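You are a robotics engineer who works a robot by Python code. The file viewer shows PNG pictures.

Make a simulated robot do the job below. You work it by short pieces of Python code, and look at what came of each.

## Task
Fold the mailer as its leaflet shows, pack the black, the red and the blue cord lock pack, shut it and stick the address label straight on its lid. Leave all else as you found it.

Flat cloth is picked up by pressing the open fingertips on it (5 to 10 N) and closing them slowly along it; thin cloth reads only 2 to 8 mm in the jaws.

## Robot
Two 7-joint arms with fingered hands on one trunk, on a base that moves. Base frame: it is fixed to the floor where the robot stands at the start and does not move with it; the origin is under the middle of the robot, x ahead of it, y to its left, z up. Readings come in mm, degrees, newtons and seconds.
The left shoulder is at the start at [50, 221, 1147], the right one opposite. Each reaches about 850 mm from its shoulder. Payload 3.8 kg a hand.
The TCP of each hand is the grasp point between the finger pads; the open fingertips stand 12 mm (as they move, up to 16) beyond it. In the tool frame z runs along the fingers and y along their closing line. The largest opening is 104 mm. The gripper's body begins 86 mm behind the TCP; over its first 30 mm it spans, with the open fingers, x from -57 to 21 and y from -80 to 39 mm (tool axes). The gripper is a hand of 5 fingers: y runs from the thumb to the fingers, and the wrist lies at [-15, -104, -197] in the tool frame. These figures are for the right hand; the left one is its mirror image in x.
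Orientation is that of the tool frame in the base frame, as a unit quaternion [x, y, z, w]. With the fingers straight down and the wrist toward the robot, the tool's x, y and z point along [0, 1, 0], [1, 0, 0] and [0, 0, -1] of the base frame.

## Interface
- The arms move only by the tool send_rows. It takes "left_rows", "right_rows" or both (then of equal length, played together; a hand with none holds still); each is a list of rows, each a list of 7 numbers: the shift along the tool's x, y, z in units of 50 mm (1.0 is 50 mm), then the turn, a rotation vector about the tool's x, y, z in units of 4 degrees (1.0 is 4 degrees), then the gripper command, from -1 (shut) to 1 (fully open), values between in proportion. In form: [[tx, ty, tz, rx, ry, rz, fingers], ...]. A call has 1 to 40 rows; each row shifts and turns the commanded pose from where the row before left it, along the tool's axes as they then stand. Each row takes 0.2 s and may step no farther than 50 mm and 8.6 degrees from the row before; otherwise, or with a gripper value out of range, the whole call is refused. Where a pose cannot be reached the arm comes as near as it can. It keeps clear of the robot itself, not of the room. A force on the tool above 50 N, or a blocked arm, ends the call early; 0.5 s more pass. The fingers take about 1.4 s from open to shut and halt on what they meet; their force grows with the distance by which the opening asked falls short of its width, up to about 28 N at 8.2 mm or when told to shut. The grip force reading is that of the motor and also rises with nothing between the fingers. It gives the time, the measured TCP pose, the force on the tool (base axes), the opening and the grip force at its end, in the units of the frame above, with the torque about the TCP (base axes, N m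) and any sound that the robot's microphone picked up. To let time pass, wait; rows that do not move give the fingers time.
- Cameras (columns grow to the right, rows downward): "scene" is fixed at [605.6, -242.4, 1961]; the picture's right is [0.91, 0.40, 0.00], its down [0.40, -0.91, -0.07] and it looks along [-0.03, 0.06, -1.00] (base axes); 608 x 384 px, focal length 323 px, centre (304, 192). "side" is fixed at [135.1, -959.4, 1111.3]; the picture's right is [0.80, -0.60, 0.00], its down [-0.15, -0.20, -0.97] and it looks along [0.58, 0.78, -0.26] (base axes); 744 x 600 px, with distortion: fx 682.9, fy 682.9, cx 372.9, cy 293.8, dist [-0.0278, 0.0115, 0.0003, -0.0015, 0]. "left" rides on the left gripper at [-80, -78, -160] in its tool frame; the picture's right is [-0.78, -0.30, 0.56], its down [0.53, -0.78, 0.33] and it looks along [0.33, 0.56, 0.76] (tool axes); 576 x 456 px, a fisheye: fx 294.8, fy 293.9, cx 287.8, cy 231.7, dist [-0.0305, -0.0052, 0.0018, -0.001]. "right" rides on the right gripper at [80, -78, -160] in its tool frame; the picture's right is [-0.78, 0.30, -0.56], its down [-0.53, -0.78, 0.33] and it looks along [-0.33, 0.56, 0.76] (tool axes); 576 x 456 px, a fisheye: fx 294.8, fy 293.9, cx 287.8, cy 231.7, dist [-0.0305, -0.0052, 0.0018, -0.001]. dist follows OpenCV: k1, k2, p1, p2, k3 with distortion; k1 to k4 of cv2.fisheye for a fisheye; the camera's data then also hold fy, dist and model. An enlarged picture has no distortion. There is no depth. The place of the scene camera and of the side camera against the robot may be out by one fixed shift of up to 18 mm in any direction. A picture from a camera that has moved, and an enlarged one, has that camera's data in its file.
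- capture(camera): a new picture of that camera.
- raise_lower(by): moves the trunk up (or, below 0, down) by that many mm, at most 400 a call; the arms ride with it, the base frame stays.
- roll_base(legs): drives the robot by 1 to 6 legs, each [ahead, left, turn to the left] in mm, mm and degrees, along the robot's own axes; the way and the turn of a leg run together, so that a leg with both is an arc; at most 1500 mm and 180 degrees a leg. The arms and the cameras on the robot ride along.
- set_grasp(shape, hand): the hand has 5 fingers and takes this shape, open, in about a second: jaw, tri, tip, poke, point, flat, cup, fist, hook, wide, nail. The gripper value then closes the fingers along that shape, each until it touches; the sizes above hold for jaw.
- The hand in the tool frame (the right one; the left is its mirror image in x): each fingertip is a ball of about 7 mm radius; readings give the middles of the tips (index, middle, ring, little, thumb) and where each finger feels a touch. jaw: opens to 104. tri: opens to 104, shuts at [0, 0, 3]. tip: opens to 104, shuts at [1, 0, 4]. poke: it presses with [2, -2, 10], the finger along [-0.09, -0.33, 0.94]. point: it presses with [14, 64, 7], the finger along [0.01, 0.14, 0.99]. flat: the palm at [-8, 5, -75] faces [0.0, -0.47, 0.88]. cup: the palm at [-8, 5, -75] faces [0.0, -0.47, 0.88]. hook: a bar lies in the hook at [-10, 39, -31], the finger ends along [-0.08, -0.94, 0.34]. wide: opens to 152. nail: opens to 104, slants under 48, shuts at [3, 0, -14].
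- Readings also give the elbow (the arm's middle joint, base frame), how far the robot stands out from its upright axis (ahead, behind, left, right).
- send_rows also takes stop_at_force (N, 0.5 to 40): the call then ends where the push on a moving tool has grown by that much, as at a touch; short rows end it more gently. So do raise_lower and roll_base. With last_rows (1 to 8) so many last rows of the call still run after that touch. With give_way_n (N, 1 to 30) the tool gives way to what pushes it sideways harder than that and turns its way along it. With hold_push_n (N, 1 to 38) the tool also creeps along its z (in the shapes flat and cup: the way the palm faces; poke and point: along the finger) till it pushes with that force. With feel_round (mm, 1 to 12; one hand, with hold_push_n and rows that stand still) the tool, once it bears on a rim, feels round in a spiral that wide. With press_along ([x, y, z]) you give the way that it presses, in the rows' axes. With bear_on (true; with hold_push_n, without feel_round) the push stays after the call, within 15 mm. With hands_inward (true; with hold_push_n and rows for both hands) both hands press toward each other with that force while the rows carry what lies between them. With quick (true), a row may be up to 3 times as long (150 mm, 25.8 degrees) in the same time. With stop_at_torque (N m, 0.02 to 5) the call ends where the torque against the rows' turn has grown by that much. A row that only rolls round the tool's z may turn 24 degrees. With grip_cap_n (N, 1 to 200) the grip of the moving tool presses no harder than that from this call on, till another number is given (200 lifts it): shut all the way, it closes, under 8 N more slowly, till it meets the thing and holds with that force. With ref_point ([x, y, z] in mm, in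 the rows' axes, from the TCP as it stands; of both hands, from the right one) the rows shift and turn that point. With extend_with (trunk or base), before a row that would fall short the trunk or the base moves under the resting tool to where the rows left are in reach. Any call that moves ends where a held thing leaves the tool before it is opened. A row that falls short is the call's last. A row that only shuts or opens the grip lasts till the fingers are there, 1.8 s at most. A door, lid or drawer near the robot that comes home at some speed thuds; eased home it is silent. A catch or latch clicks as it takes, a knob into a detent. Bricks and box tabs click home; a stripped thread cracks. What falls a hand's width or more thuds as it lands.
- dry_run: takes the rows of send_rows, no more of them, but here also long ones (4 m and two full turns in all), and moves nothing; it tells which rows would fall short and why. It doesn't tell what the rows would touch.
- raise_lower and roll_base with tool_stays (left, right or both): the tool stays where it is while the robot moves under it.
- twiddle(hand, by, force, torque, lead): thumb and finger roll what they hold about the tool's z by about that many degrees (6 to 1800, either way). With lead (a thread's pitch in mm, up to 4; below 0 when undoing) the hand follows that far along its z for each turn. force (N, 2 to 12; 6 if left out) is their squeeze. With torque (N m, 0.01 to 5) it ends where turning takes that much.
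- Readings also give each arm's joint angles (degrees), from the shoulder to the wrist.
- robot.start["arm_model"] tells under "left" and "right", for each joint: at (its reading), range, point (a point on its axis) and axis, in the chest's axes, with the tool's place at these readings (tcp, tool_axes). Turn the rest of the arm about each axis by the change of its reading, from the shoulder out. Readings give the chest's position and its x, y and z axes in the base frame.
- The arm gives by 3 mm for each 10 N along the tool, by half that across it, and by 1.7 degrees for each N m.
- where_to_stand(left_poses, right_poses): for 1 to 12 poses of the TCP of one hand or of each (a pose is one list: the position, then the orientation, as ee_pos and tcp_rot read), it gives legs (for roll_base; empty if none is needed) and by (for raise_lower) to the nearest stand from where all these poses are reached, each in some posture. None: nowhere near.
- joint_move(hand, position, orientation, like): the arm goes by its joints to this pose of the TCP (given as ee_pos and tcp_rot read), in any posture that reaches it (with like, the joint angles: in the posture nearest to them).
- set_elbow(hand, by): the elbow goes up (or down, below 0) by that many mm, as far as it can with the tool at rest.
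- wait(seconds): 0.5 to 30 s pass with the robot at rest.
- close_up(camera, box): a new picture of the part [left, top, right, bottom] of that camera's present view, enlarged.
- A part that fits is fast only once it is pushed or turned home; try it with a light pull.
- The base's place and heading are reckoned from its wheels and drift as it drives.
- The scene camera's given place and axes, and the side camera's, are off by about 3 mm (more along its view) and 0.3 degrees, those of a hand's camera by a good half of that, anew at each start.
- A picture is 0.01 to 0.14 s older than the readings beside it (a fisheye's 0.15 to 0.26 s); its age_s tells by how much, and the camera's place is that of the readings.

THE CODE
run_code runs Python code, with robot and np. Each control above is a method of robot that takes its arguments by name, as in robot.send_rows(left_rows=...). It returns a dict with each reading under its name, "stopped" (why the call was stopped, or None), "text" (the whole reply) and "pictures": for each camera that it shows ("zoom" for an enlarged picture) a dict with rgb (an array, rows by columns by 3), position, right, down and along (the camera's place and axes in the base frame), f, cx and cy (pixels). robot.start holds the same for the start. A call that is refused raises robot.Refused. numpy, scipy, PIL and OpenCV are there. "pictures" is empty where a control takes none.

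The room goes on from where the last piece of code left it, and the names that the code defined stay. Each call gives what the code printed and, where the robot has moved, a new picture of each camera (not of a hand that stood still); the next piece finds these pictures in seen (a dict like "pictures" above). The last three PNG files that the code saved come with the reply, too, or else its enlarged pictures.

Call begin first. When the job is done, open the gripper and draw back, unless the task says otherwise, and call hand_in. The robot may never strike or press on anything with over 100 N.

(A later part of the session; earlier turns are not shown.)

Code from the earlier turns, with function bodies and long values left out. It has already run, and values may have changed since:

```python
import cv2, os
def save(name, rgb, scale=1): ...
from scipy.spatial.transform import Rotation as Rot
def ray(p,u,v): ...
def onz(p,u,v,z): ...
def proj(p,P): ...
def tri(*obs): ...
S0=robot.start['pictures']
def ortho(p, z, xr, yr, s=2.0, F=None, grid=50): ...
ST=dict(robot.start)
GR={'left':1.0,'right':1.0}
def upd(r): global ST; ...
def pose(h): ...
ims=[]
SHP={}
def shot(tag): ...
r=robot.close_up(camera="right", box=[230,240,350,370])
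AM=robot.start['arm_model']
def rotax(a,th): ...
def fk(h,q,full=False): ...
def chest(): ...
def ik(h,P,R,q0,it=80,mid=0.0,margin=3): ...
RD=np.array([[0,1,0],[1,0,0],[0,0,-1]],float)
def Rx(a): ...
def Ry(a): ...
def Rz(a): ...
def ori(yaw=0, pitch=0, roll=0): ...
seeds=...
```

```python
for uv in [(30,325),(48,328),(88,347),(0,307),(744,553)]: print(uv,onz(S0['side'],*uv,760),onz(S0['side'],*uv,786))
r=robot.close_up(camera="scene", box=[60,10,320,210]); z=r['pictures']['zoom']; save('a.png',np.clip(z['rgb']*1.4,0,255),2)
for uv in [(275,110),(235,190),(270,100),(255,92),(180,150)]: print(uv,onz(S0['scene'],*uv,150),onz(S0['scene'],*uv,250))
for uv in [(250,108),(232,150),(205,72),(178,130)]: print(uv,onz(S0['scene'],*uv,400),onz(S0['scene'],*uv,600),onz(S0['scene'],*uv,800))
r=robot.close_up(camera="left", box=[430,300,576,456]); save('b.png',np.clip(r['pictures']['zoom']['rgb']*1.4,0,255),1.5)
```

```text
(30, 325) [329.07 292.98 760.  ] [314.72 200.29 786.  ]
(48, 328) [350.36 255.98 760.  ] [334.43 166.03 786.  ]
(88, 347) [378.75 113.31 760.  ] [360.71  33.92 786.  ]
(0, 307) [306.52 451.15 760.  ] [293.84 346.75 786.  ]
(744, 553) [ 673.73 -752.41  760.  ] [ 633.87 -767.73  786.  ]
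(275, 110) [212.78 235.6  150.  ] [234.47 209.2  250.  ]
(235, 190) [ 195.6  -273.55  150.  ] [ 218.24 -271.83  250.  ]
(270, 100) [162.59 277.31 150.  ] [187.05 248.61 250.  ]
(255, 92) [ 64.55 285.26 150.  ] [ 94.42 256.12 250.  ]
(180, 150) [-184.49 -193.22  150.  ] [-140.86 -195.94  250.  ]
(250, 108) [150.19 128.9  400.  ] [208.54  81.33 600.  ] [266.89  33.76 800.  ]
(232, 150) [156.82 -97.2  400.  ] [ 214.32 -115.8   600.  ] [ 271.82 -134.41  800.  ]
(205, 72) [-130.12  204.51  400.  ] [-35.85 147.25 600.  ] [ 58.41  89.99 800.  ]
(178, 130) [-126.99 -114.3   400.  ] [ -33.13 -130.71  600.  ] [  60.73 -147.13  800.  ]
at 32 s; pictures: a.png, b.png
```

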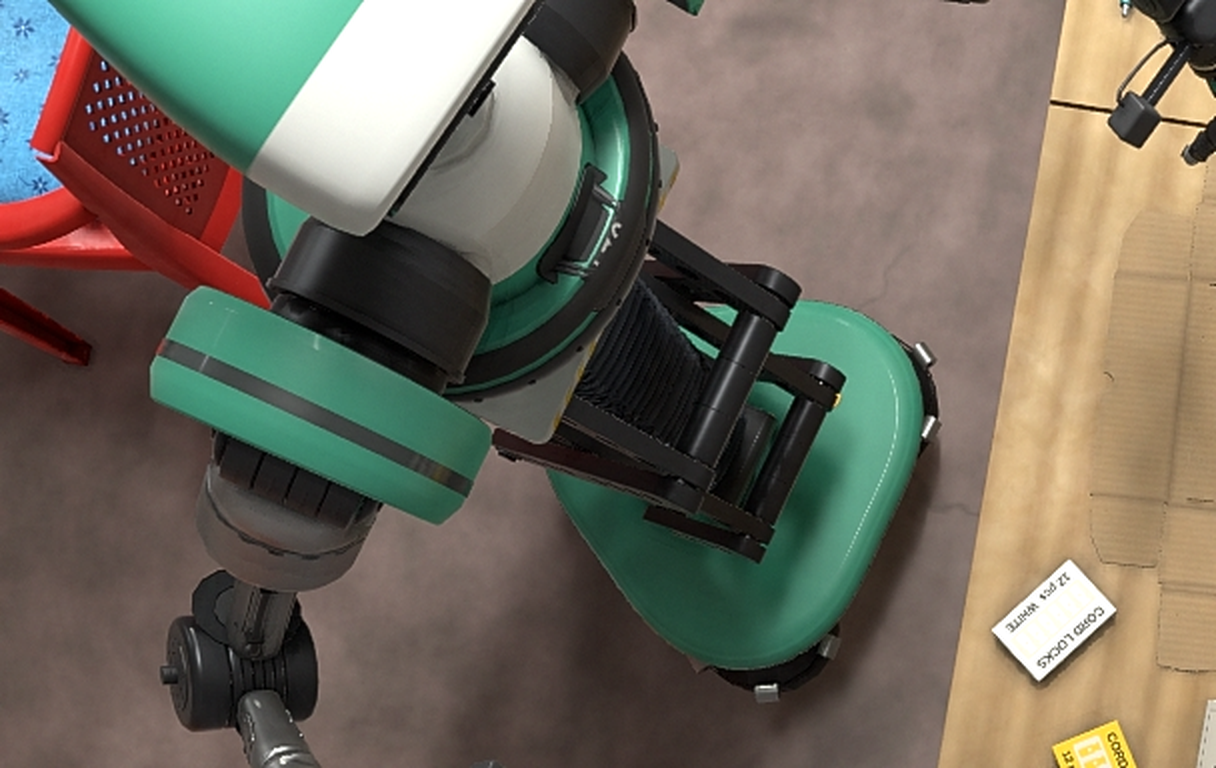

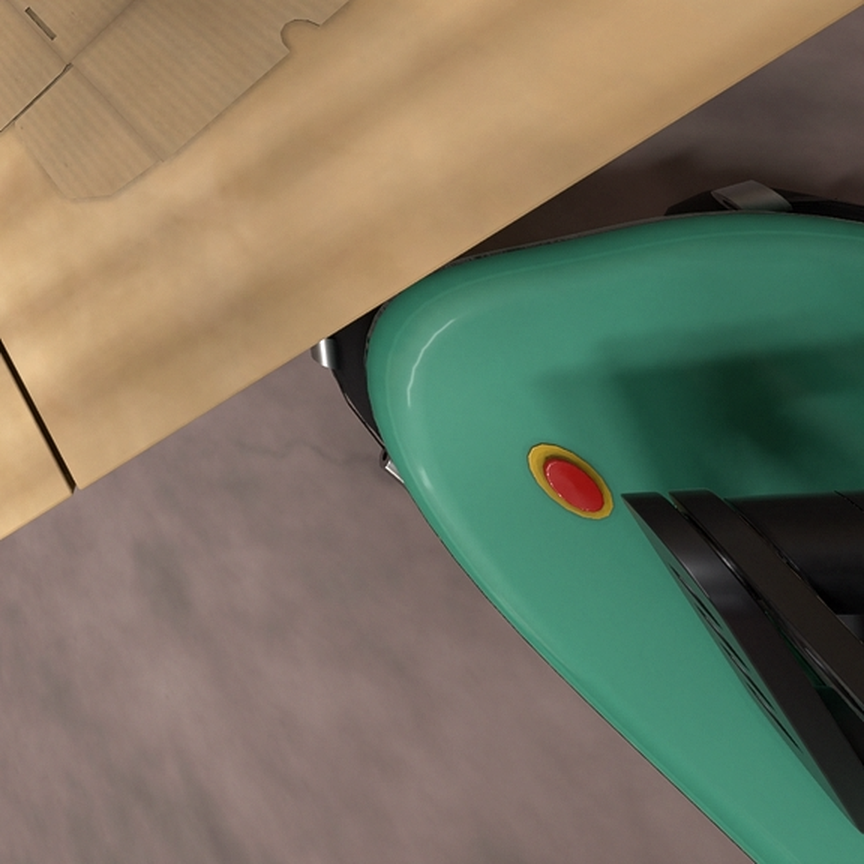

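```python
from scipy.spatial.transform import Slerp
WR=np.eye(3); WT=np.zeros(3)   # work frame -> base
def w2b(P,R=None):
    P=WR@np.array(P,float)+WT
    return P if R is None else (P,WR@R)
def b2w(P): return (np.array(P,float)-WT)@WR
def wpose(h):
    P,R=pose(h); return WR.T@(P-WT),WR.T@R
def ypr(R):
    M=R@RD.T; y,r,p=Rot.from_matrix(M).as_euler('ZXY',degrees=True); return np.array([y,-p,r])
def mir(h,t):
    t=np.array(t,float).copy()
    if h=='left': t[...,0]*=-1
    return t
def tips(h):
    P,R=wpose(h); return np.array(ST[h+'_fingertips'])@R.T+P
def show(hs=('left','right')):
    if isinstance(hs,str): hs=(hs,)
    for h in hs:
        P,R=wpose(h); T=tips(h)
        extra={k[len(h)+1:]:v for k,v in LAST.items() if k.startswith(h) and ('touch' in k or 'feel' in k)}
        print(h[0].upper(),'P',P.round(1),'ypr',ypr(R).round(1),'F',(WR.T@np.array(ST[h+'_contact_force'])).round(1),'w',ST[h+'_grip_width'],'gf',ST[h+'_gripper_force'],'idx',T[0].round(1),'th',T[4].round(1),'q',np.round(ST[h+'_joint angles']).astype(int),extra or '')
LAST={}
def upd(r):
    global LAST
    LAST=r
    for k,v in r.items():
        if k!='pictures': ST[k]=v
    return r
def interp(P0,R0,wps,step,astep):
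    out=[]
    for w in wps:
        P1,R1=np.array(w[0],float),w[1]
        rv=Rot.from_matrix(R0.T@R1).as_rotvec()
        n=max(1,int(np.ceil(max(np.linalg.norm(P1-P0)/step,np.degrees(np.linalg.norm(rv))/astep)-1e-6)))
        for i in range(1,n+1): out.append((P0+(P1-P0)*i/n,R0@Rot.from_rotvec(rv*i/n).as_matrix(),w[2] if len(w)>2 else None))
        P0,R0=P1,R1
    return out
def torows(P0,R0,seq,g):
    rows=[]
    for P,R,gg in seq:
        if gg is not None: g=gg
        rows.append([float(x) for x in np.r_[R0.T@(P-P0)/50,np.degrees(Rot.from_matrix(R0.T@R).as_rotvec())/4,g]]); P0,R0=P,R
    return rows,g
CMD={'left':None,'right':None}
def cur(h): return CMD[h] if CMD[h] is not None else wpose(h)
def path(h,wps,step=25,astep=6,quiet=False,meas=True,**kw):
    P0,R0=wpose(h) if meas else cur(h)
    seq=interp(P0,R0,wps,step,astep); rows,g=torows(P0,R0,seq,GR[h])
    for i in range(0,len(rows),40):
        r=upd(robot.send_rows(**{h+'_rows':rows[i:i+40]},**kw))
        GR[h]=rows[i:i+40][-1][6]
        if r['stopped']: print('STOP',r['stopped']); break
    CMD[h]=None if r['stopped'] else (seq[-1][0],seq[-1][1])
    if not r['stopped']:
        e=np.linalg.norm(wpose(h)[0]-seq[-1][0])
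        if e>4: print('off by',(wpose(h)[0]-seq[-1][0]).round(1))
    notes(r)
    if not quiet: show(h)
    return r
def notes(r):
    for l in r['text'].split('\n'):
        k=l.split(':')[0]
        if not (k.startswith('left_') or k.startswith('right_') or k in('t','trunk travel left (down, up)','robot x, y, heading','stands out','chest position','chest axes')): print('  >',l)
def go(h,P=None,R=None,g=None,d=None,**kw):
    P0,R0=wpose(h) if kw.get('meas',True) else cur(h)
    if P is None: P=P0+(np.array(d,float) if d is not None else 0)
    if R is None: R=R0
    return path(h,[(P,R,g)],**kw)
def grip(h,g,n=2,**kw):
    r=upd(robot.send_rows(**{h+'_rows':[[0,0,0,0,0,0,g]]*n},**kw)); GR[h]=g; notes(r); return r
def shape(h,s):
    r=upd(robot.set_grasp(shape=s,hand=h)); GR[h]=1.0; notes(r); return r
go('right',[380,-300,1020],ori(0))
r=upd(robot.raise_lower(by=60)); print(r['text'])
r=upd(robot.roll_base(legs=[[0,0,17.6],[150,-19,0]])); print(r['text'])
```

```text
> right joints allow a turn about the tool's z of: [0.0, -220.0]
R P [ 379.8 -297.7 1018.6] ypr [-0.2 -0.2 -0.2] F [-0.2 -0.2  0.1] w 43.7 gf 0.0 idx [ 409.  -296.7 1032.8] th [ 350.  -296.2 1033.6] q [ -3  70  34 144  69 -92  40] 
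t: 35.7
left_ee_pos: [550.9, 279.9, 1052.7]
left_tcp_rot: [0.708, 0.706, -0.001, -0.002]
left_contact_force: [0.6, 0.3, 0.1]
left_torque: [0.01, 0.0, 0.0]
left_grip_width: 103.7
left_gripper_force: 0.0
left_shape: jaw
left_fingertips: [[-5.9, 58.2, 3.8], [10.0, 58.2, 3.8], [27.7, 60.0, 0.3], [43.3, 56.9, -18.2], [-0.1, -59.5, 1.9]]
left_joint angles: [43.6, 33.7, -10.9, 105.5, 34.0, -99.1, 17.7]
left_elbow: [210.4, 377.6, 1036.9]
right_ee_pos: [378.7, -300.5, 1079.9]
right_tcp_rot: [0.707, 0.707, -0.002, -0.001]
right_contact_force: [0.2, -0.8, 0.8]
right_torque: [0.0, -0.01, 0.02]
right_grip_width: 43.7
right_gripper_force: 0.1
right_shape: nail
right_fingertips: [[1.0, 29.2, -14.3], [-9.0, -3.3, -47.3], [-25.2, -6.3, -54.7], [-36.8, -7.4, -61.2], [1.4, -29.8, -14.9]]
right_joint angles: [5.9, 64.4, 21.4, 140.2, 64.2, -95.5, 36.4]
right_elbow: [65.2, -487.7, 1090.9]
trunk travel left (down, up): [-285.0, 171.0]
robot x, y, heading: [-2.0, 0.2, -0.1]
stands out: [628.0, 316.0, 452.0, 568.0]
chest position: [-7.5, 0.2, 1213.8]
chest axes: [[0.9969, 0.0, -0.0785], [0.0, 1.0, 0.0], [0.0785, 0.0, 0.9969]]
t: 38.6
left_ee_pos: [587.6, 456.6, 1055.1]
left_tcp_rot: [0.593, 0.805, 0.0, 0.001]
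left_contact_force: [-1.0, 0.4, 0.8]
left_torque: [0.02, 0.0, -0.02]
left_grip_width: 103.7
left_gripper_force: 0.1
left_shape: jaw
left_fingertips: [[-5.9, 58.2, 3.8], [10.0, 58.2, 3.8], [27.7, 60.0, 0.3], [43.3, 56.9, -18.2], [-0.1, -59.5, 1.9]]
left_joint angles: [43.7, 33.7, -10.9, 105.6, 34.1, -99.2, 17.7]
left_elbow: [234.0, 447.9, 1038.2]
right_ee_pos: [594.9, -148.1, 1081.4]
right_tcp_rot: [0.593, 0.805, 0.0, 0.0]
right_contact_force: [0.1, 0.2, -0.1]
right_torque: [0.01, 0.01, 0.03]
right_grip_width: 43.7
right_gripper_force: 0.0
right_shape: nail
right_fingertips: [[1.0, 29.2, -14.3], [-9.0, -3.3, -47.3], [-25.2, -6.3, -54.7], [-36.8, -7.4, -61.2], [1.4, -29.8, -14.9]]
right_joint angles: [6.0, 64.4, 21.6, 140.3, 64.3, -95.7, 36.5]
right_elbow: [349.4, -424.4, 1093.3]
trunk travel left (down, up): [-285.0, 171.0]
robot x, y, heading: [144.6, 31.0, 17.8]
stands out: [626.0, 364.0, 452.0, 568.0]
chest position: [136.9, 23.9, 1215.0]
chest axes: [[0.9521, 0.2957, -0.0776], [-0.2966, 0.955, -0.0001], [0.074, 0.0231, 0.997]]
at 39 s; pictures: scene, right, left, side
```

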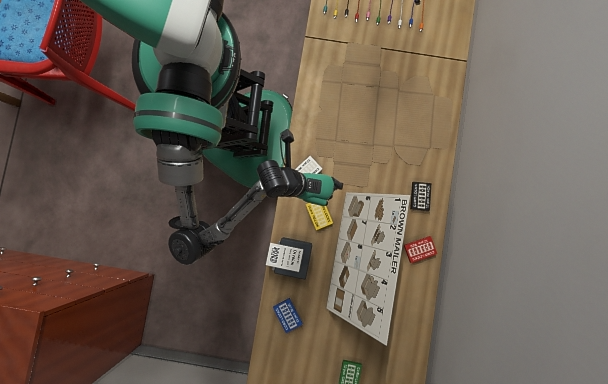

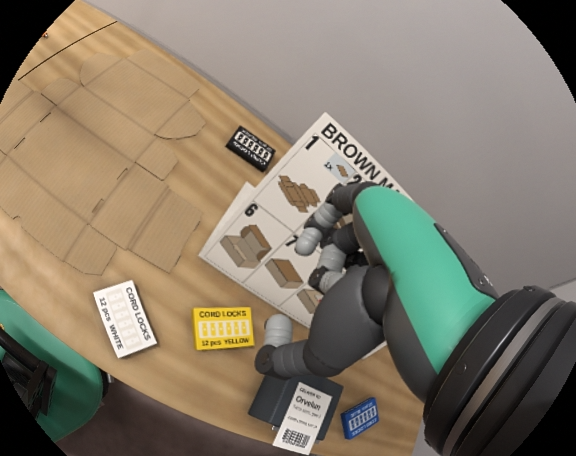

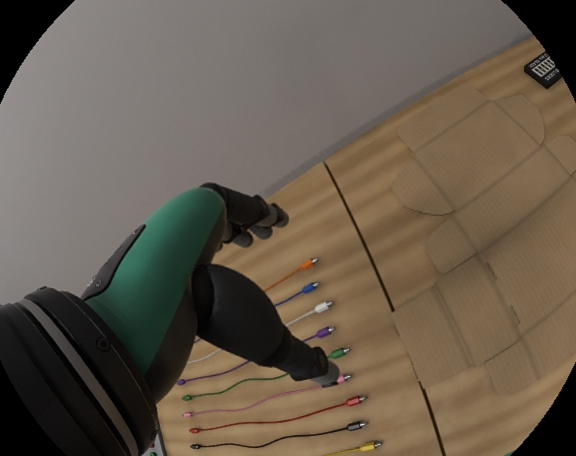

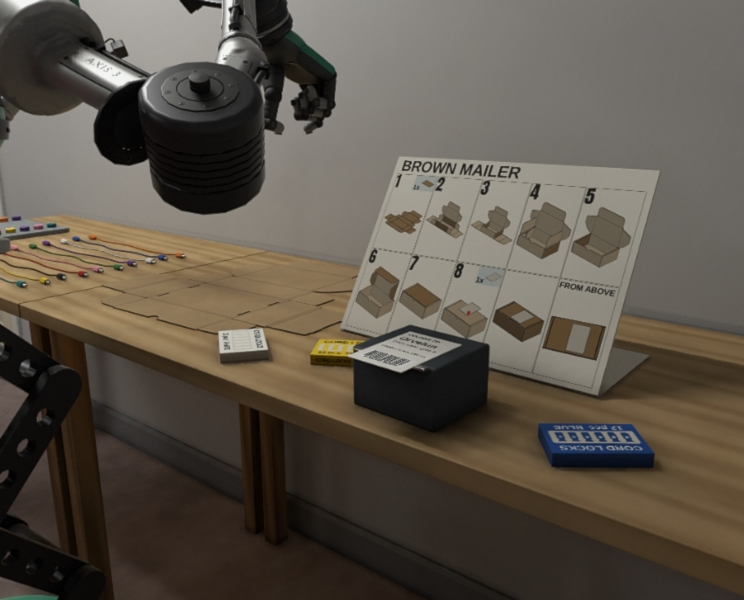

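```python
WR=Rz(17.6); WT=np.array([615,186,786.])
go('left',[0,190,200],ori(0,-15)); go('right',[0,-190,200],ori(0,-15))
robot.wait(seconds=0.5)
def cap(c):
    r=robot.capture(camera=c); return r['pictures'][c]
def zoom(c,box):
    return robot.close_up(camera=c,box=[int(b) for b in box])['pictures']['zoom']
def FW():
    F=np.eye(4); F[:3,:3]=WR; F[:3,3]=WT; return F
pl=cap('left'); pr=cap('right')
save('a.png',ortho(pl,3,(-200,380),(-300,300),s=2,F=FW()))
save('b.png',ortho(pr,3,(-200,380),(-300,300),s=2,F=FW()))
```

```text
> left joints allow a turn about the tool's z of: [130.0, -140.0]
L P [  0.1 187.6 200.6] ypr [ -0.2 -15.   -0.2] F [-0.6 -1.1 -0.6] w 103.7 gf 0.1 idx [ 55.4 181.5 181.9] th [-57.8 187.8 214.2] q [  41   28  -21  108   33 -109   28] 
  > right joints allow a turn about the tool's z of: [130.0, -130.0]
R P [   3.3 -188.4  198.9] ypr [ -0.1 -15.1  -0.4] F [-0.6  0.1  0.5] w 43.7 gf 0.0 idx [  35.2 -187.4  205.1] th [ -21.6 -186.8  221. ] q [  53   39  -40  107   47 -101   41]
at 43 s; pictures: scene, right, left, side, a.png, b.png
```

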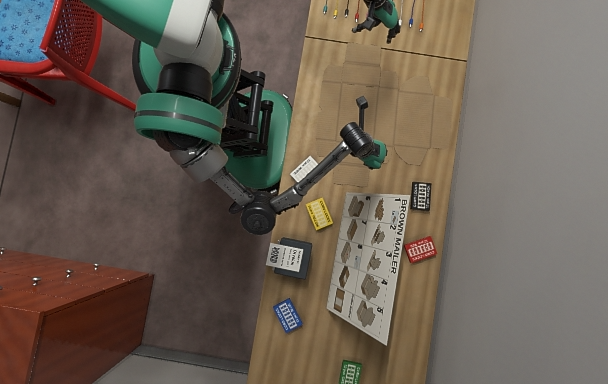

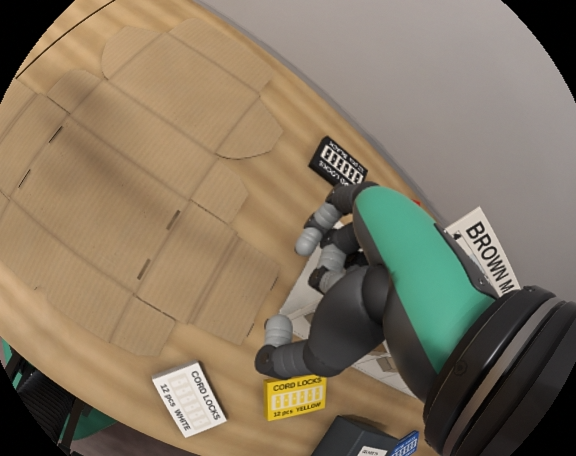

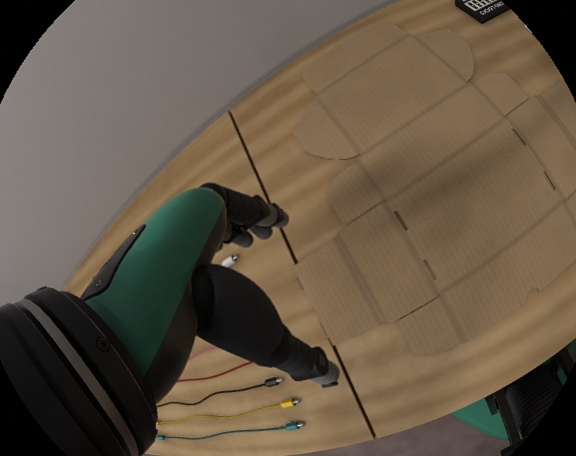

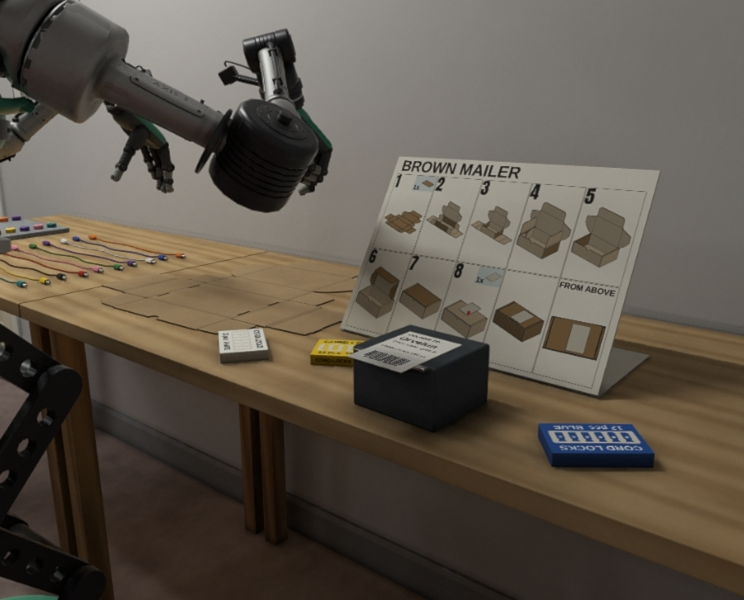

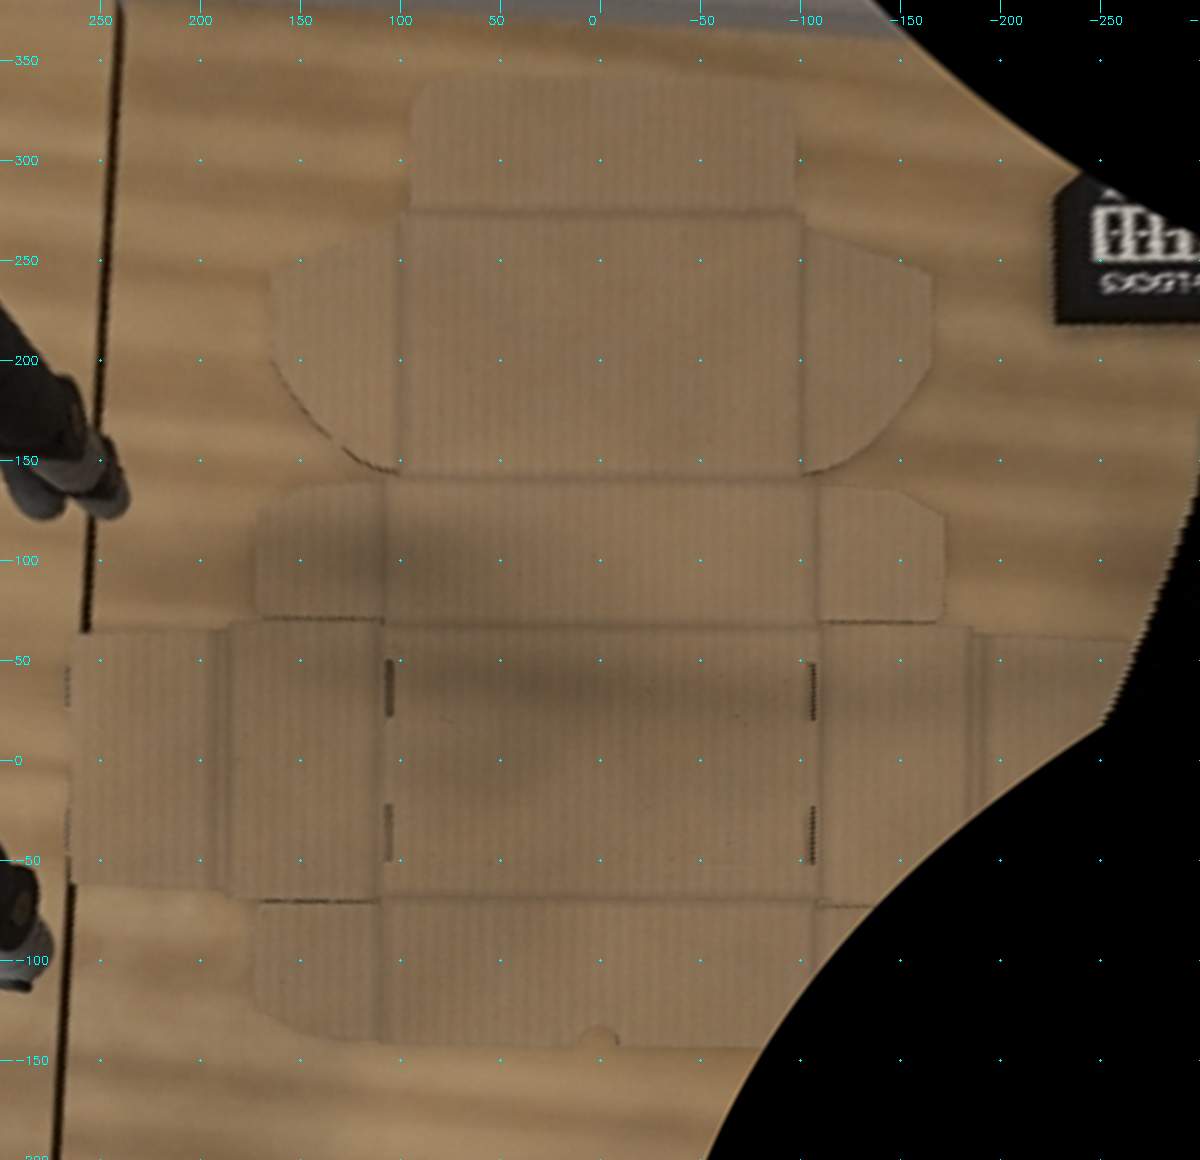

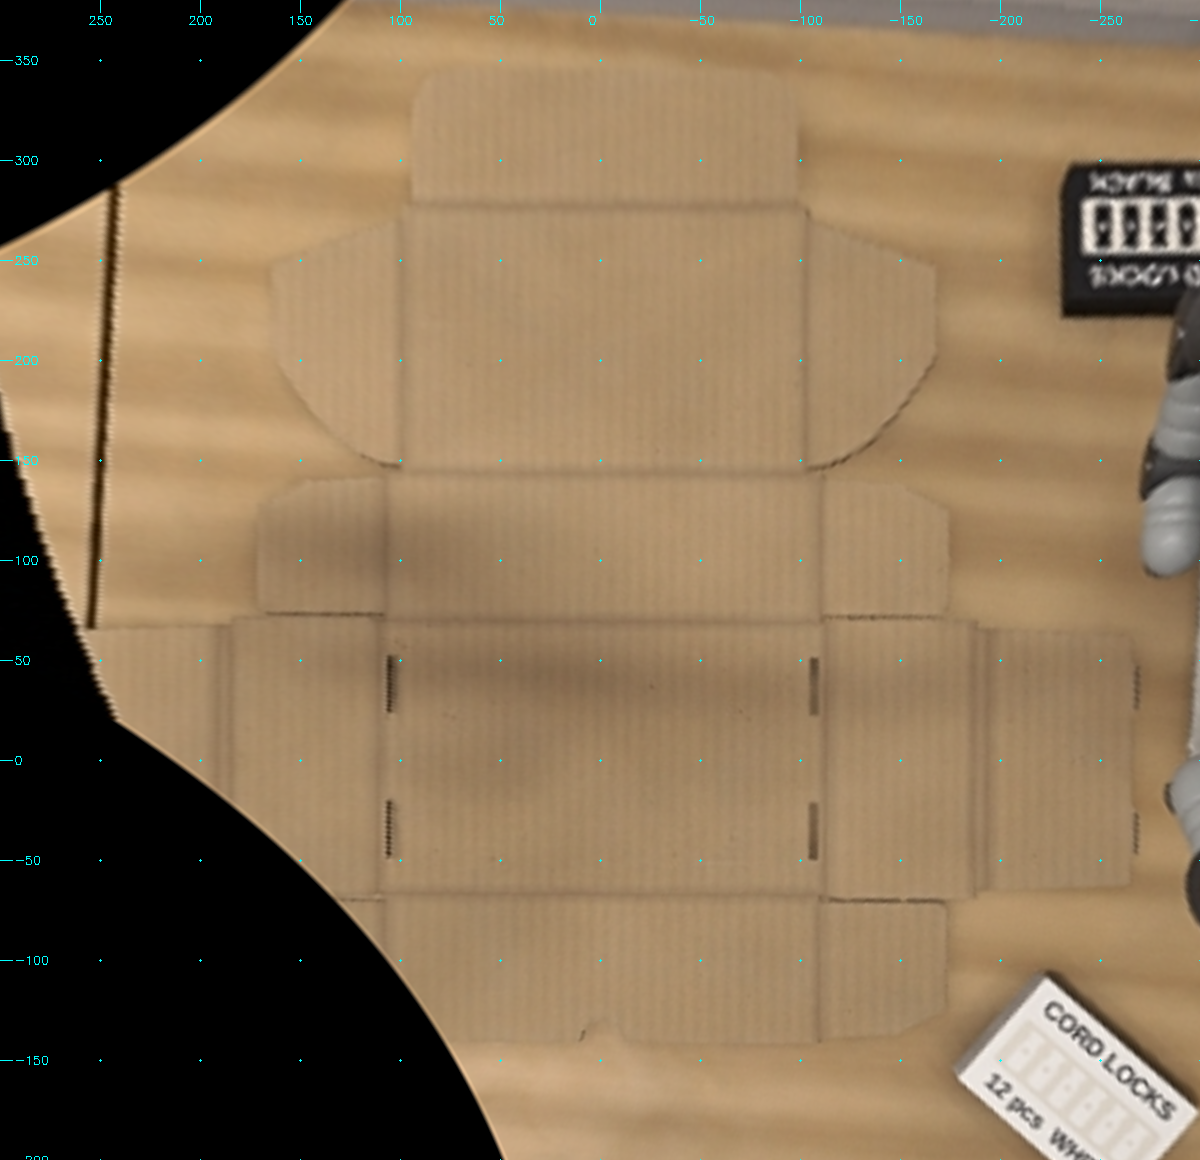

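```python
def handview(tag,x=0,off=(0,0,0)):
    p,(P,R),T=SHP[tag]; s=3
    ys=np.arange(-130,120,1/s); zs_=np.arange(-170,30,1/s)
    Y,Z=np.meshgrid(ys,zs_); Q=np.stack([np.full(Y.size,x),Y.ravel(),Z.ravel()],-1)@R.T+P+np.array(off)
    uv=proj(p,Q).reshape(Y.shape+(2,)).astype(np.float32)
    im=np.ascontiguousarray(np.clip(cv2.remap(np.ascontiguousarray(p['rgb']),uv[...,0],uv[...,1],cv2.INTER_CUBIC)*1.8,0,255).astype(np.uint8))
    for y in range(-120,120,20):
        cv2.putText(im,str(y),(int((y+130)*s)-10,12),0,0.4,(0,255,255),1)
        for z in range(-160,30,20): cv2.circle(im,(int((y+130)*s),int((z+170)*s)),1,(0,255,255),-1)
    for z in range(-160,30,20): cv2.putText(im,str(z),(0,int((z+170)*s)+4),0,0.4,(0,255,255),1)
    for t in T:
        o,d=ray(p,*proj(p,R@np.array(t)+P+np.array(off))[0]); o=R.T@(o-P-np.array(off)); d=R.T@d; q=o+d*(x-o[0])/d[0]
        cv2.circle(im,(int((q[1]+130)*s),int((q[2]+170)*s)),21,(255,0,0),1)
    cv2.putText(im,tag,(500,50),0,1,(0,255,255),2)
    return im
save('a.png',np.vstack([np.hstack([handview('tip None'),handview('tip -0.5')]),np.hstack([handview('poke None'),handview('jaw -0.5')])]))
```

```text
at 43 s; pictures: a.png
```

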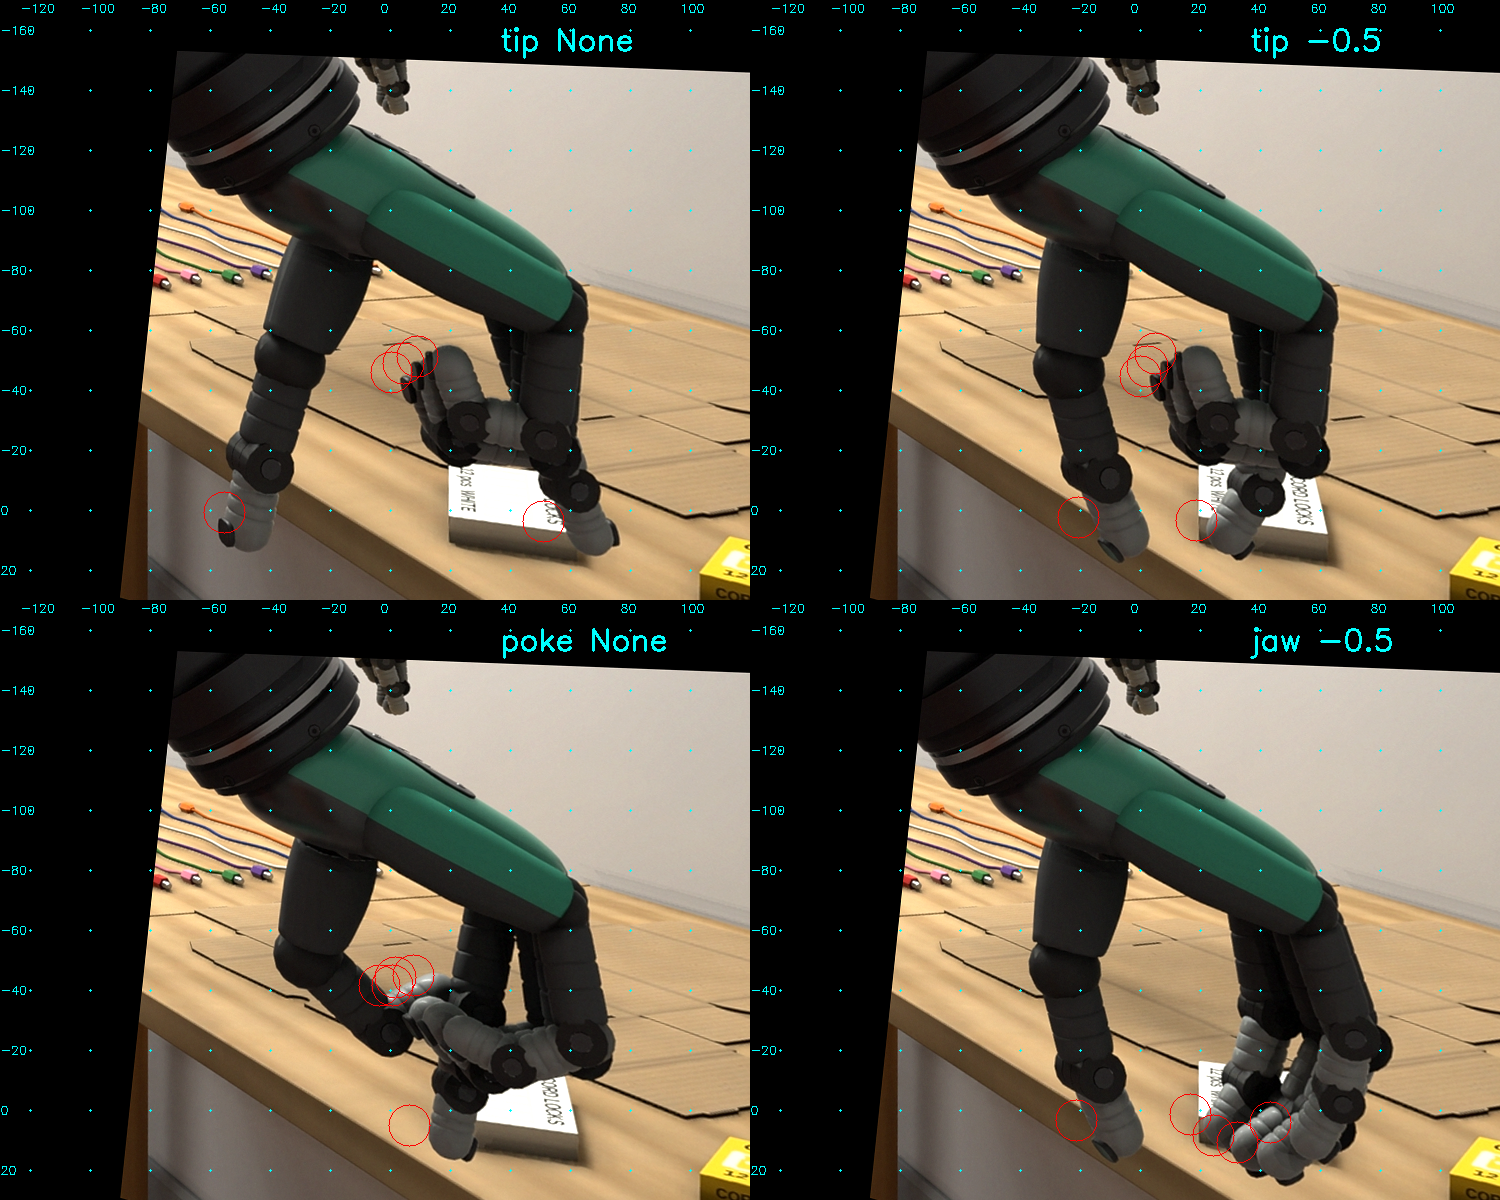

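```python
PAN={}
def addp(n,par,h0,h1,poly): PAN[n]=dict(par=par,h0=np.array(h0+[0.],float) if h0 else None,h1=np.array(h1+[0.],float) if h1 else None,poly=np.array([list(p)+[0] for p in poly],float))
def rect(u0,u1,v0,v1): return [(u0,v0),(u1,v0),(u1,v1),(u0,v1)]
addp('floor',None,None,None,rect(-68,68,-111.5,111.5))
addp('front','floor',[-68,-1],[-68,1],[(-68,-109),(-68,109),(-142,109),(-142,11),(-132,0),(-142,-11),(-142,-109)])
addp('back','floor',[68,1],[68,-1],rect(68,142,-109,109))
addp('lid','back',[142,1],[142,-1],rect(142,274,-101,101))
addp('tuck','lid',[274,1],[274,-1],[(274,-96),(328,-96),(339,-91),(344,-80),(344,80),(339,91),(328,96),(274,96)])
for s,n in((1,'L'),(-1,'R')):
    hh=lambda v:([-s,s*v],[s,s*v])
    addp('side'+n,'floor',*hh(111.5),rect(-69.5,69.5,s*111.5,s*185.5))
    addp('spine'+n,'side'+n,*hh(185.5),rect(-65,65,s*185.5,s*192))
    addp('in'+n,'spine'+n,*hh(192),[(u,s*v) for u,v in[(-65,192),(-64,265),(-48,265),(-47,268.5),(-25,268.5),(-24,265),(24,265),(25,268.5),(47,268.5),(48,265),(64,265),(65,192)]])
    addp('ef'+n,'front',*hh(109),[(u,s*v) for u,v in[(-71,109),(-71,173),(-122,173),(-137,152),(-140,109)]])
    addp('eb'+n,'back',*hh(109),[(u,s*v) for u,v in[(71,109),(71,173),(122,173),(137,152),(140,109)]])
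    addp('dust'+n,'lid',*hh(101),[(u,s*v) for u,v in[(144,101),(148,118),(160,135),(180,153),(200,166),(245,166),(268,101)]])
BOX=dict(x=0,y=-0.5,th=0)
def panT(n,B):
    p=PAN[n]
    if p['par'] is None: return Rz(B['th'])@Rx(B.get('rx',0))@Ry(B.get('ry',0)),np.array([B['x'],B['y'],1.5+B.get('z',0)])
    R,t=panT(p['par'],B); Ri=rotax(p['h1']-p['h0'],np.radians(B.get(n,0)))
    return R@Ri,t+R@(p['h0']-Ri@p['h0'])
def ppt(n,u,v,w=0,B=None):
    R,t=panT(n,B or BOX); return R@np.array([u,v,w],float)+t
def ppoly(n,B=None):
    R,t=panT(n,B or BOX); return PAN[n]['poly']@R.T+t
CAMOFF={'scene':np.zeros(3),'side':np.zeros(3)}
def wproj(p,P): return proj(p,np.atleast_2d(P)@WR.T+WT)
def overlay(p,B=None,scale=1,names=None,gain=1.0,pts=None,col=(0,255,255)):
    im=cv2.resize(np.clip(p['rgb']*gain,0,255).astype(np.uint8),None,fx=scale,fy=scale,interpolation=cv2.INTER_CUBIC)
    for n in (PAN if names is None else names):
        Q=ppoly(n,B); Q=np.vstack([np.linspace(Q[i],Q[(i+1)%len(Q)],8) for i in range(len(Q))])
        uv=(wproj(p,Q)+0.5)*scale-0.5
        cv2.polylines(im,[np.clip(uv*16,-1e6,1e6).astype(np.int32)],True,col,1,cv2.LINE_AA,4)
    if pts is not None:
        for uv in (wproj(p,pts)+0.5)*scale-0.5: cv2.circle(im,(int(uv[0]),int(uv[1])),4,(255,0,0),1)
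    return im
print(ppt('front',-142,0,B={**BOX,'front':90}),ppt('back',142,0,B={**BOX,'back':90}),ppt('sideL',0,185,B={**BOX,'sideL':90}),ppt('sideR',0,-185,B={**BOX,'sideR':90}))
# hand capsules (right hand, tool frame)
def handcaps(shape,w):
    C=[('link',(-15,-104,-197),(-15,-58,-136),36),('wristA',(-50,-104,-197),(20,-104,-197),33),('cam',(80,-78,-160),(80,-78,-160),24),('stalk',(-15,-70,-150),(80,-88,-175),12)]
    for x in(-42,-16,8): C.append(('palm',(x*0.7-4,-38,-112),(x,22,-76),16))
    a=w/2+7
    fx=[8,-11,-28,-45]
    def fing(i,pts,r=8):
        pts=[(fx[i],[24,28,24,18][i],[-72,-72,-72,-76][i])]+pts
        for k in range(len(pts)-1): C.append((f'f{i}',pts[k],pts[k+1],r if k<len(pts)-2 else 7.3))
    def curl(i): fing(i,[(fx[i]*0.95,30,-27-2*i),(fx[i]*0.9,6,-27-3*i),(fx[i]*0.85,-5,-47-4*i)])
    def thumb(m,ip,t):
        C.append(('t',(0,-28,-92),m,13)); C.append(('t',m,ip,9.5)); C.append(('t',ip,t,8))
    if shape in('tip','jaw','tri','wide'):
        thumb((0,-31-0.25*a,-53),(0,-10-0.75*a,-17),(0,-a,2.5))
        n={'tip':1,'tri':2}.get(shape,4)
        for i in range(4):
            if i>=n: curl(i); continue
            x=[6 if shape!='tip' else 1,-11,-27,-43][i]; z=[3.5,4,0,-14][i]
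            fing(i,[((x+fx[i])/2,26+0.42*a,-33+min(z,0)*.4),(x,13+0.72*a,z-17),(x,a,z)])
    elif shape=='nail':
        thumb((0,-42-0.1*a,-55),(1,-a-21,-17),(1,-a,-15)); fing(0,[(5,37+0.6*a,-42),(2,a+19,-21),(2,a,-14)])
        for i in(1,2,3): curl(i)
    elif shape in('poke','point'):
        if shape=='poke': fing(0,[(4,20,-33),(2,12,-11),(1,6,5)]); thumb((0,-40,-53),(5,-15,-32),(11,1,-38))
        else: fing(0,[(11,48,-40),(13,58,-18),(14,62,1.5)]); thumb((5,-25,-58),(14,12,-35),(19,34,-29))
        for i in(1,2,3): curl(i)
    return C
def handpts(h,shape,w,P,R,ds=6):
    out=[];rad=[];nm=[]
    for n,a,b,r in handcaps(shape,w):
        a=mir(h,a);b=mir(h,b); k=int(np.linalg.norm(b-a)/ds)+1
        out.append(np.linspace(a,b,k+1)); rad+= [r]*(k+1); nm+=[n]*(k+1)
    return np.vstack(out)@R.T+P,np.array(rad),nm
def polydist(Q,poly2):
    x=Q[:,:2]; d=np.full(len(Q),1e9); ins=np.zeros(len(Q),bool)
    for i in range(len(poly2)):
        a=poly2[i];b=poly2[(i+1)%len(poly2)]; t=np.clip((x-a)@(b-a)/((b-a)@(b-a)),0,1)
        d=np.minimum(d,np.linalg.norm(x-a-t[:,None]*(b-a),axis=1))
        c=((a[1]>x[:,1])!=(b[1]>x[:,1]))&(x[:,0]<(b[0]-a[0])*(x[:,1]-a[1])/(b[1]-a[1]+1e-12)+a[0]); ins^=c
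    d[ins]=0
    return np.hypot(d,Q[:,2])
def clear(h,shape,w,P,R,B=None,lim=12,other=None):
    X,rad,nm=handpts(h,shape,w,np.array(P,float),R); res={}
    def put(k,d):
        i=np.argmin(d)
        if d[i]<lim: res[k]=(nm[i],round(float(d[i])))
    for n in PAN:
        Rp,t=panT(n,B or BOX); put(n,polydist((X-t)@Rp,PAN[n]['poly'][:,:2])-rad-1.5)
    put('table',X[:,2]-rad)
    for n,(Rp,t,poly) in OBST.items(): put(n,polydist((X-t)@Rp,poly)-rad-3-15)
    if other is not None:
        Y,r2,n2=handpts(*other); D=np.linalg.norm(X[:,None]-Y[None],axis=2)-rad[:,None]-r2[None]
        i,j=np.unravel_index(np.argmin(D),D.shape)
        if D[i,j]<40: res['hand']=(nm[i],n2[j],round(float(D[i,j])))
    return res
OBST={}
pc=cap('scene'); ps=cap('side')
z1=zoom('scene',[300,30,470,200]); z2=zoom('side',[80,220,400,380])
save('a.png',overlay(z1,scale=2)); save('b.png',overlay(z2,scale=2,gain=1.3))
```

```text
[-68.   -0.5  75.5] [68.  -0.5 75.5] [  0. 111.  75.] [   0. -112.   75.]
at 43 s; pictures: a.png, b.png
```

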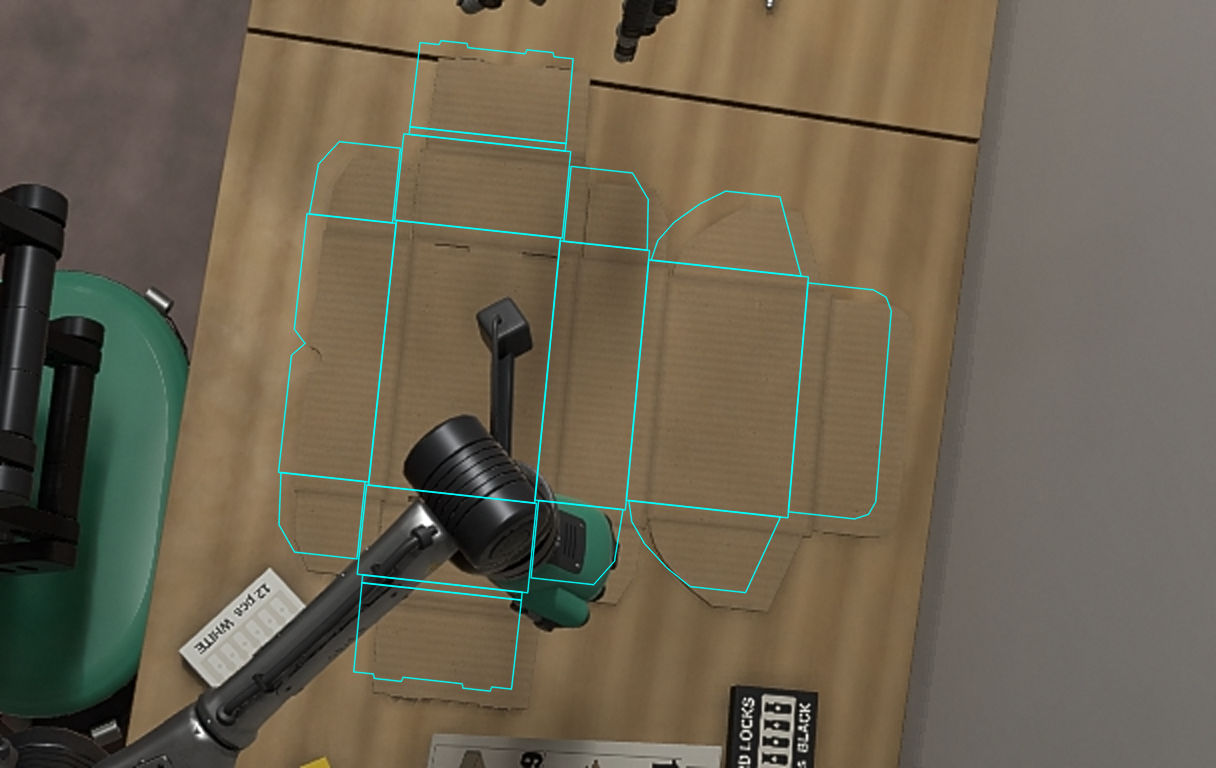

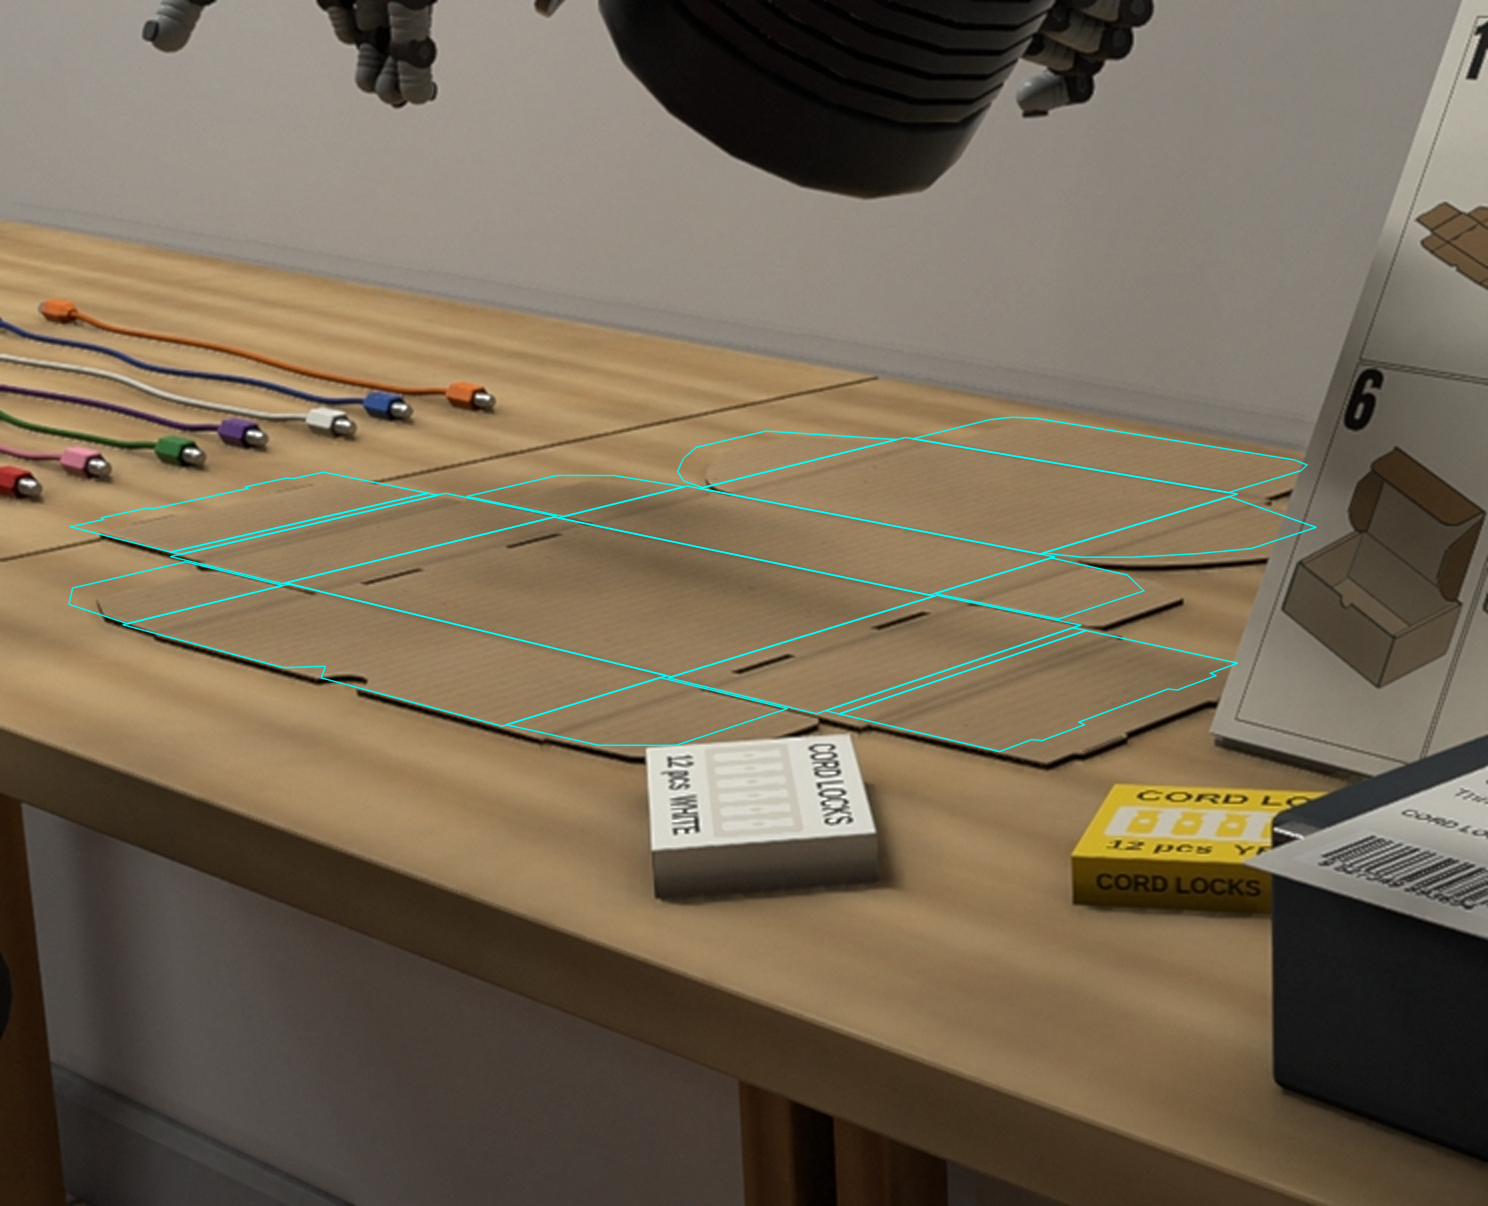

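```python
def show(hs=('left','right')):
    if isinstance(hs,str): hs=(hs,)
    for h in hs:
        P,R=wpose(h); T=tips(h)
        extra={k[len(h)+1:]:v for k,v in LAST.items() if k.startswith(h) and ('touch' in k or 'feel' in k)}
        print(h[0].upper(),'P',P.round(1),'ypr',ypr(R).round(1),'F',(WR.T@np.array(ST[h+'_contact_force'])).round(1),'w',ST[h+'_grip_width'],'idx',T[0].round(1),'th',T[4].round(1),'el',b2w(ST[h+'_elbow']).round().astype(int),'q',np.round(ST[h+'_joint angles']).astype(int),extra or '')
def notes(r):
    for l in r['text'].split('\n'):
        k=l.split(':')[0]
        if 'joints allow' in k: continue
        if not (k.startswith('left_') or k.startswith('right_') or k in('t','trunk travel left (down, up)','robot x, y, heading','stands out','chest position','chest axes')): print('  >',l)
def dry(h,wps,step=25,astep=6):
    P0,R0=wpose(h); seq=[(np.array(w[0],float),w[1],None) for w in wps]; rows,g=torows(P0,R0,seq,GR[h])
    r=robot.dry_run(**{h+'_rows':rows}); print(r['text']); return r
show()
shape('left','tip'); grip('left',0.0)
dry('left',[([0,62,100],ori(-70)),([0,62,10],ori(-70))])
go('right',[-60,-190,200],ori(0,0))
go('left',[0,62,60],ori(-70))
```

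```text
L P [  0.3 187.5 201.1] ypr [ -0.2 -15.   -0.2] F [ 0.   1.1 -0.3] w 103.7 idx [ 55.5 181.4 182.4] th [-57.7 187.6 214.7] el [-282  343  234] q [  41   28  -21  108   33 -109   28] 
R P [   3.3 -188.4  198.9] ypr [ -0.1 -15.1  -0.4] F [-0.6  0.1  0.5] w 43.7 idx [  35.2 -187.4  205.1] th [ -21.6 -186.8  221. ] el [-272 -401  283] q [  53   39  -40  107   47 -101   41] 
every row is in reach
left fingertips at the last pose, as now bent (base frame): [[614.0, 222.0, 790.0], [600.0, 256.0, 841.0], [611.0, 268.0, 849.0], [619.0, 276.0, 856.0], [574.0, 275.0, 791.0]]
R P [ -63.3 -191.5  200.2] ypr [-0.1  0.6  0.4] F [-0.9 -0.2 -0.1] w 43.7 idx [ -34.2 -190.7  214.8] th [ -93.2 -190.2  214.8] el [-348 -456  281] q [ 37  54 -34 134  38 -91  53] 
off by [-0.8  3.3 -3.3]
L P [-0.8 65.3 56.7] ypr [-69.9  -0.2  -0.2] F [-0.6 -1.   0.2] w 52.2 idx [ 9.9 33.7 52.3] th [-12.7  97.4  53.8] el [-310  314  198] q [ 33  24 -31  92  59 -75 -40]
at 49 s; pictures: scene, right, left, side
```

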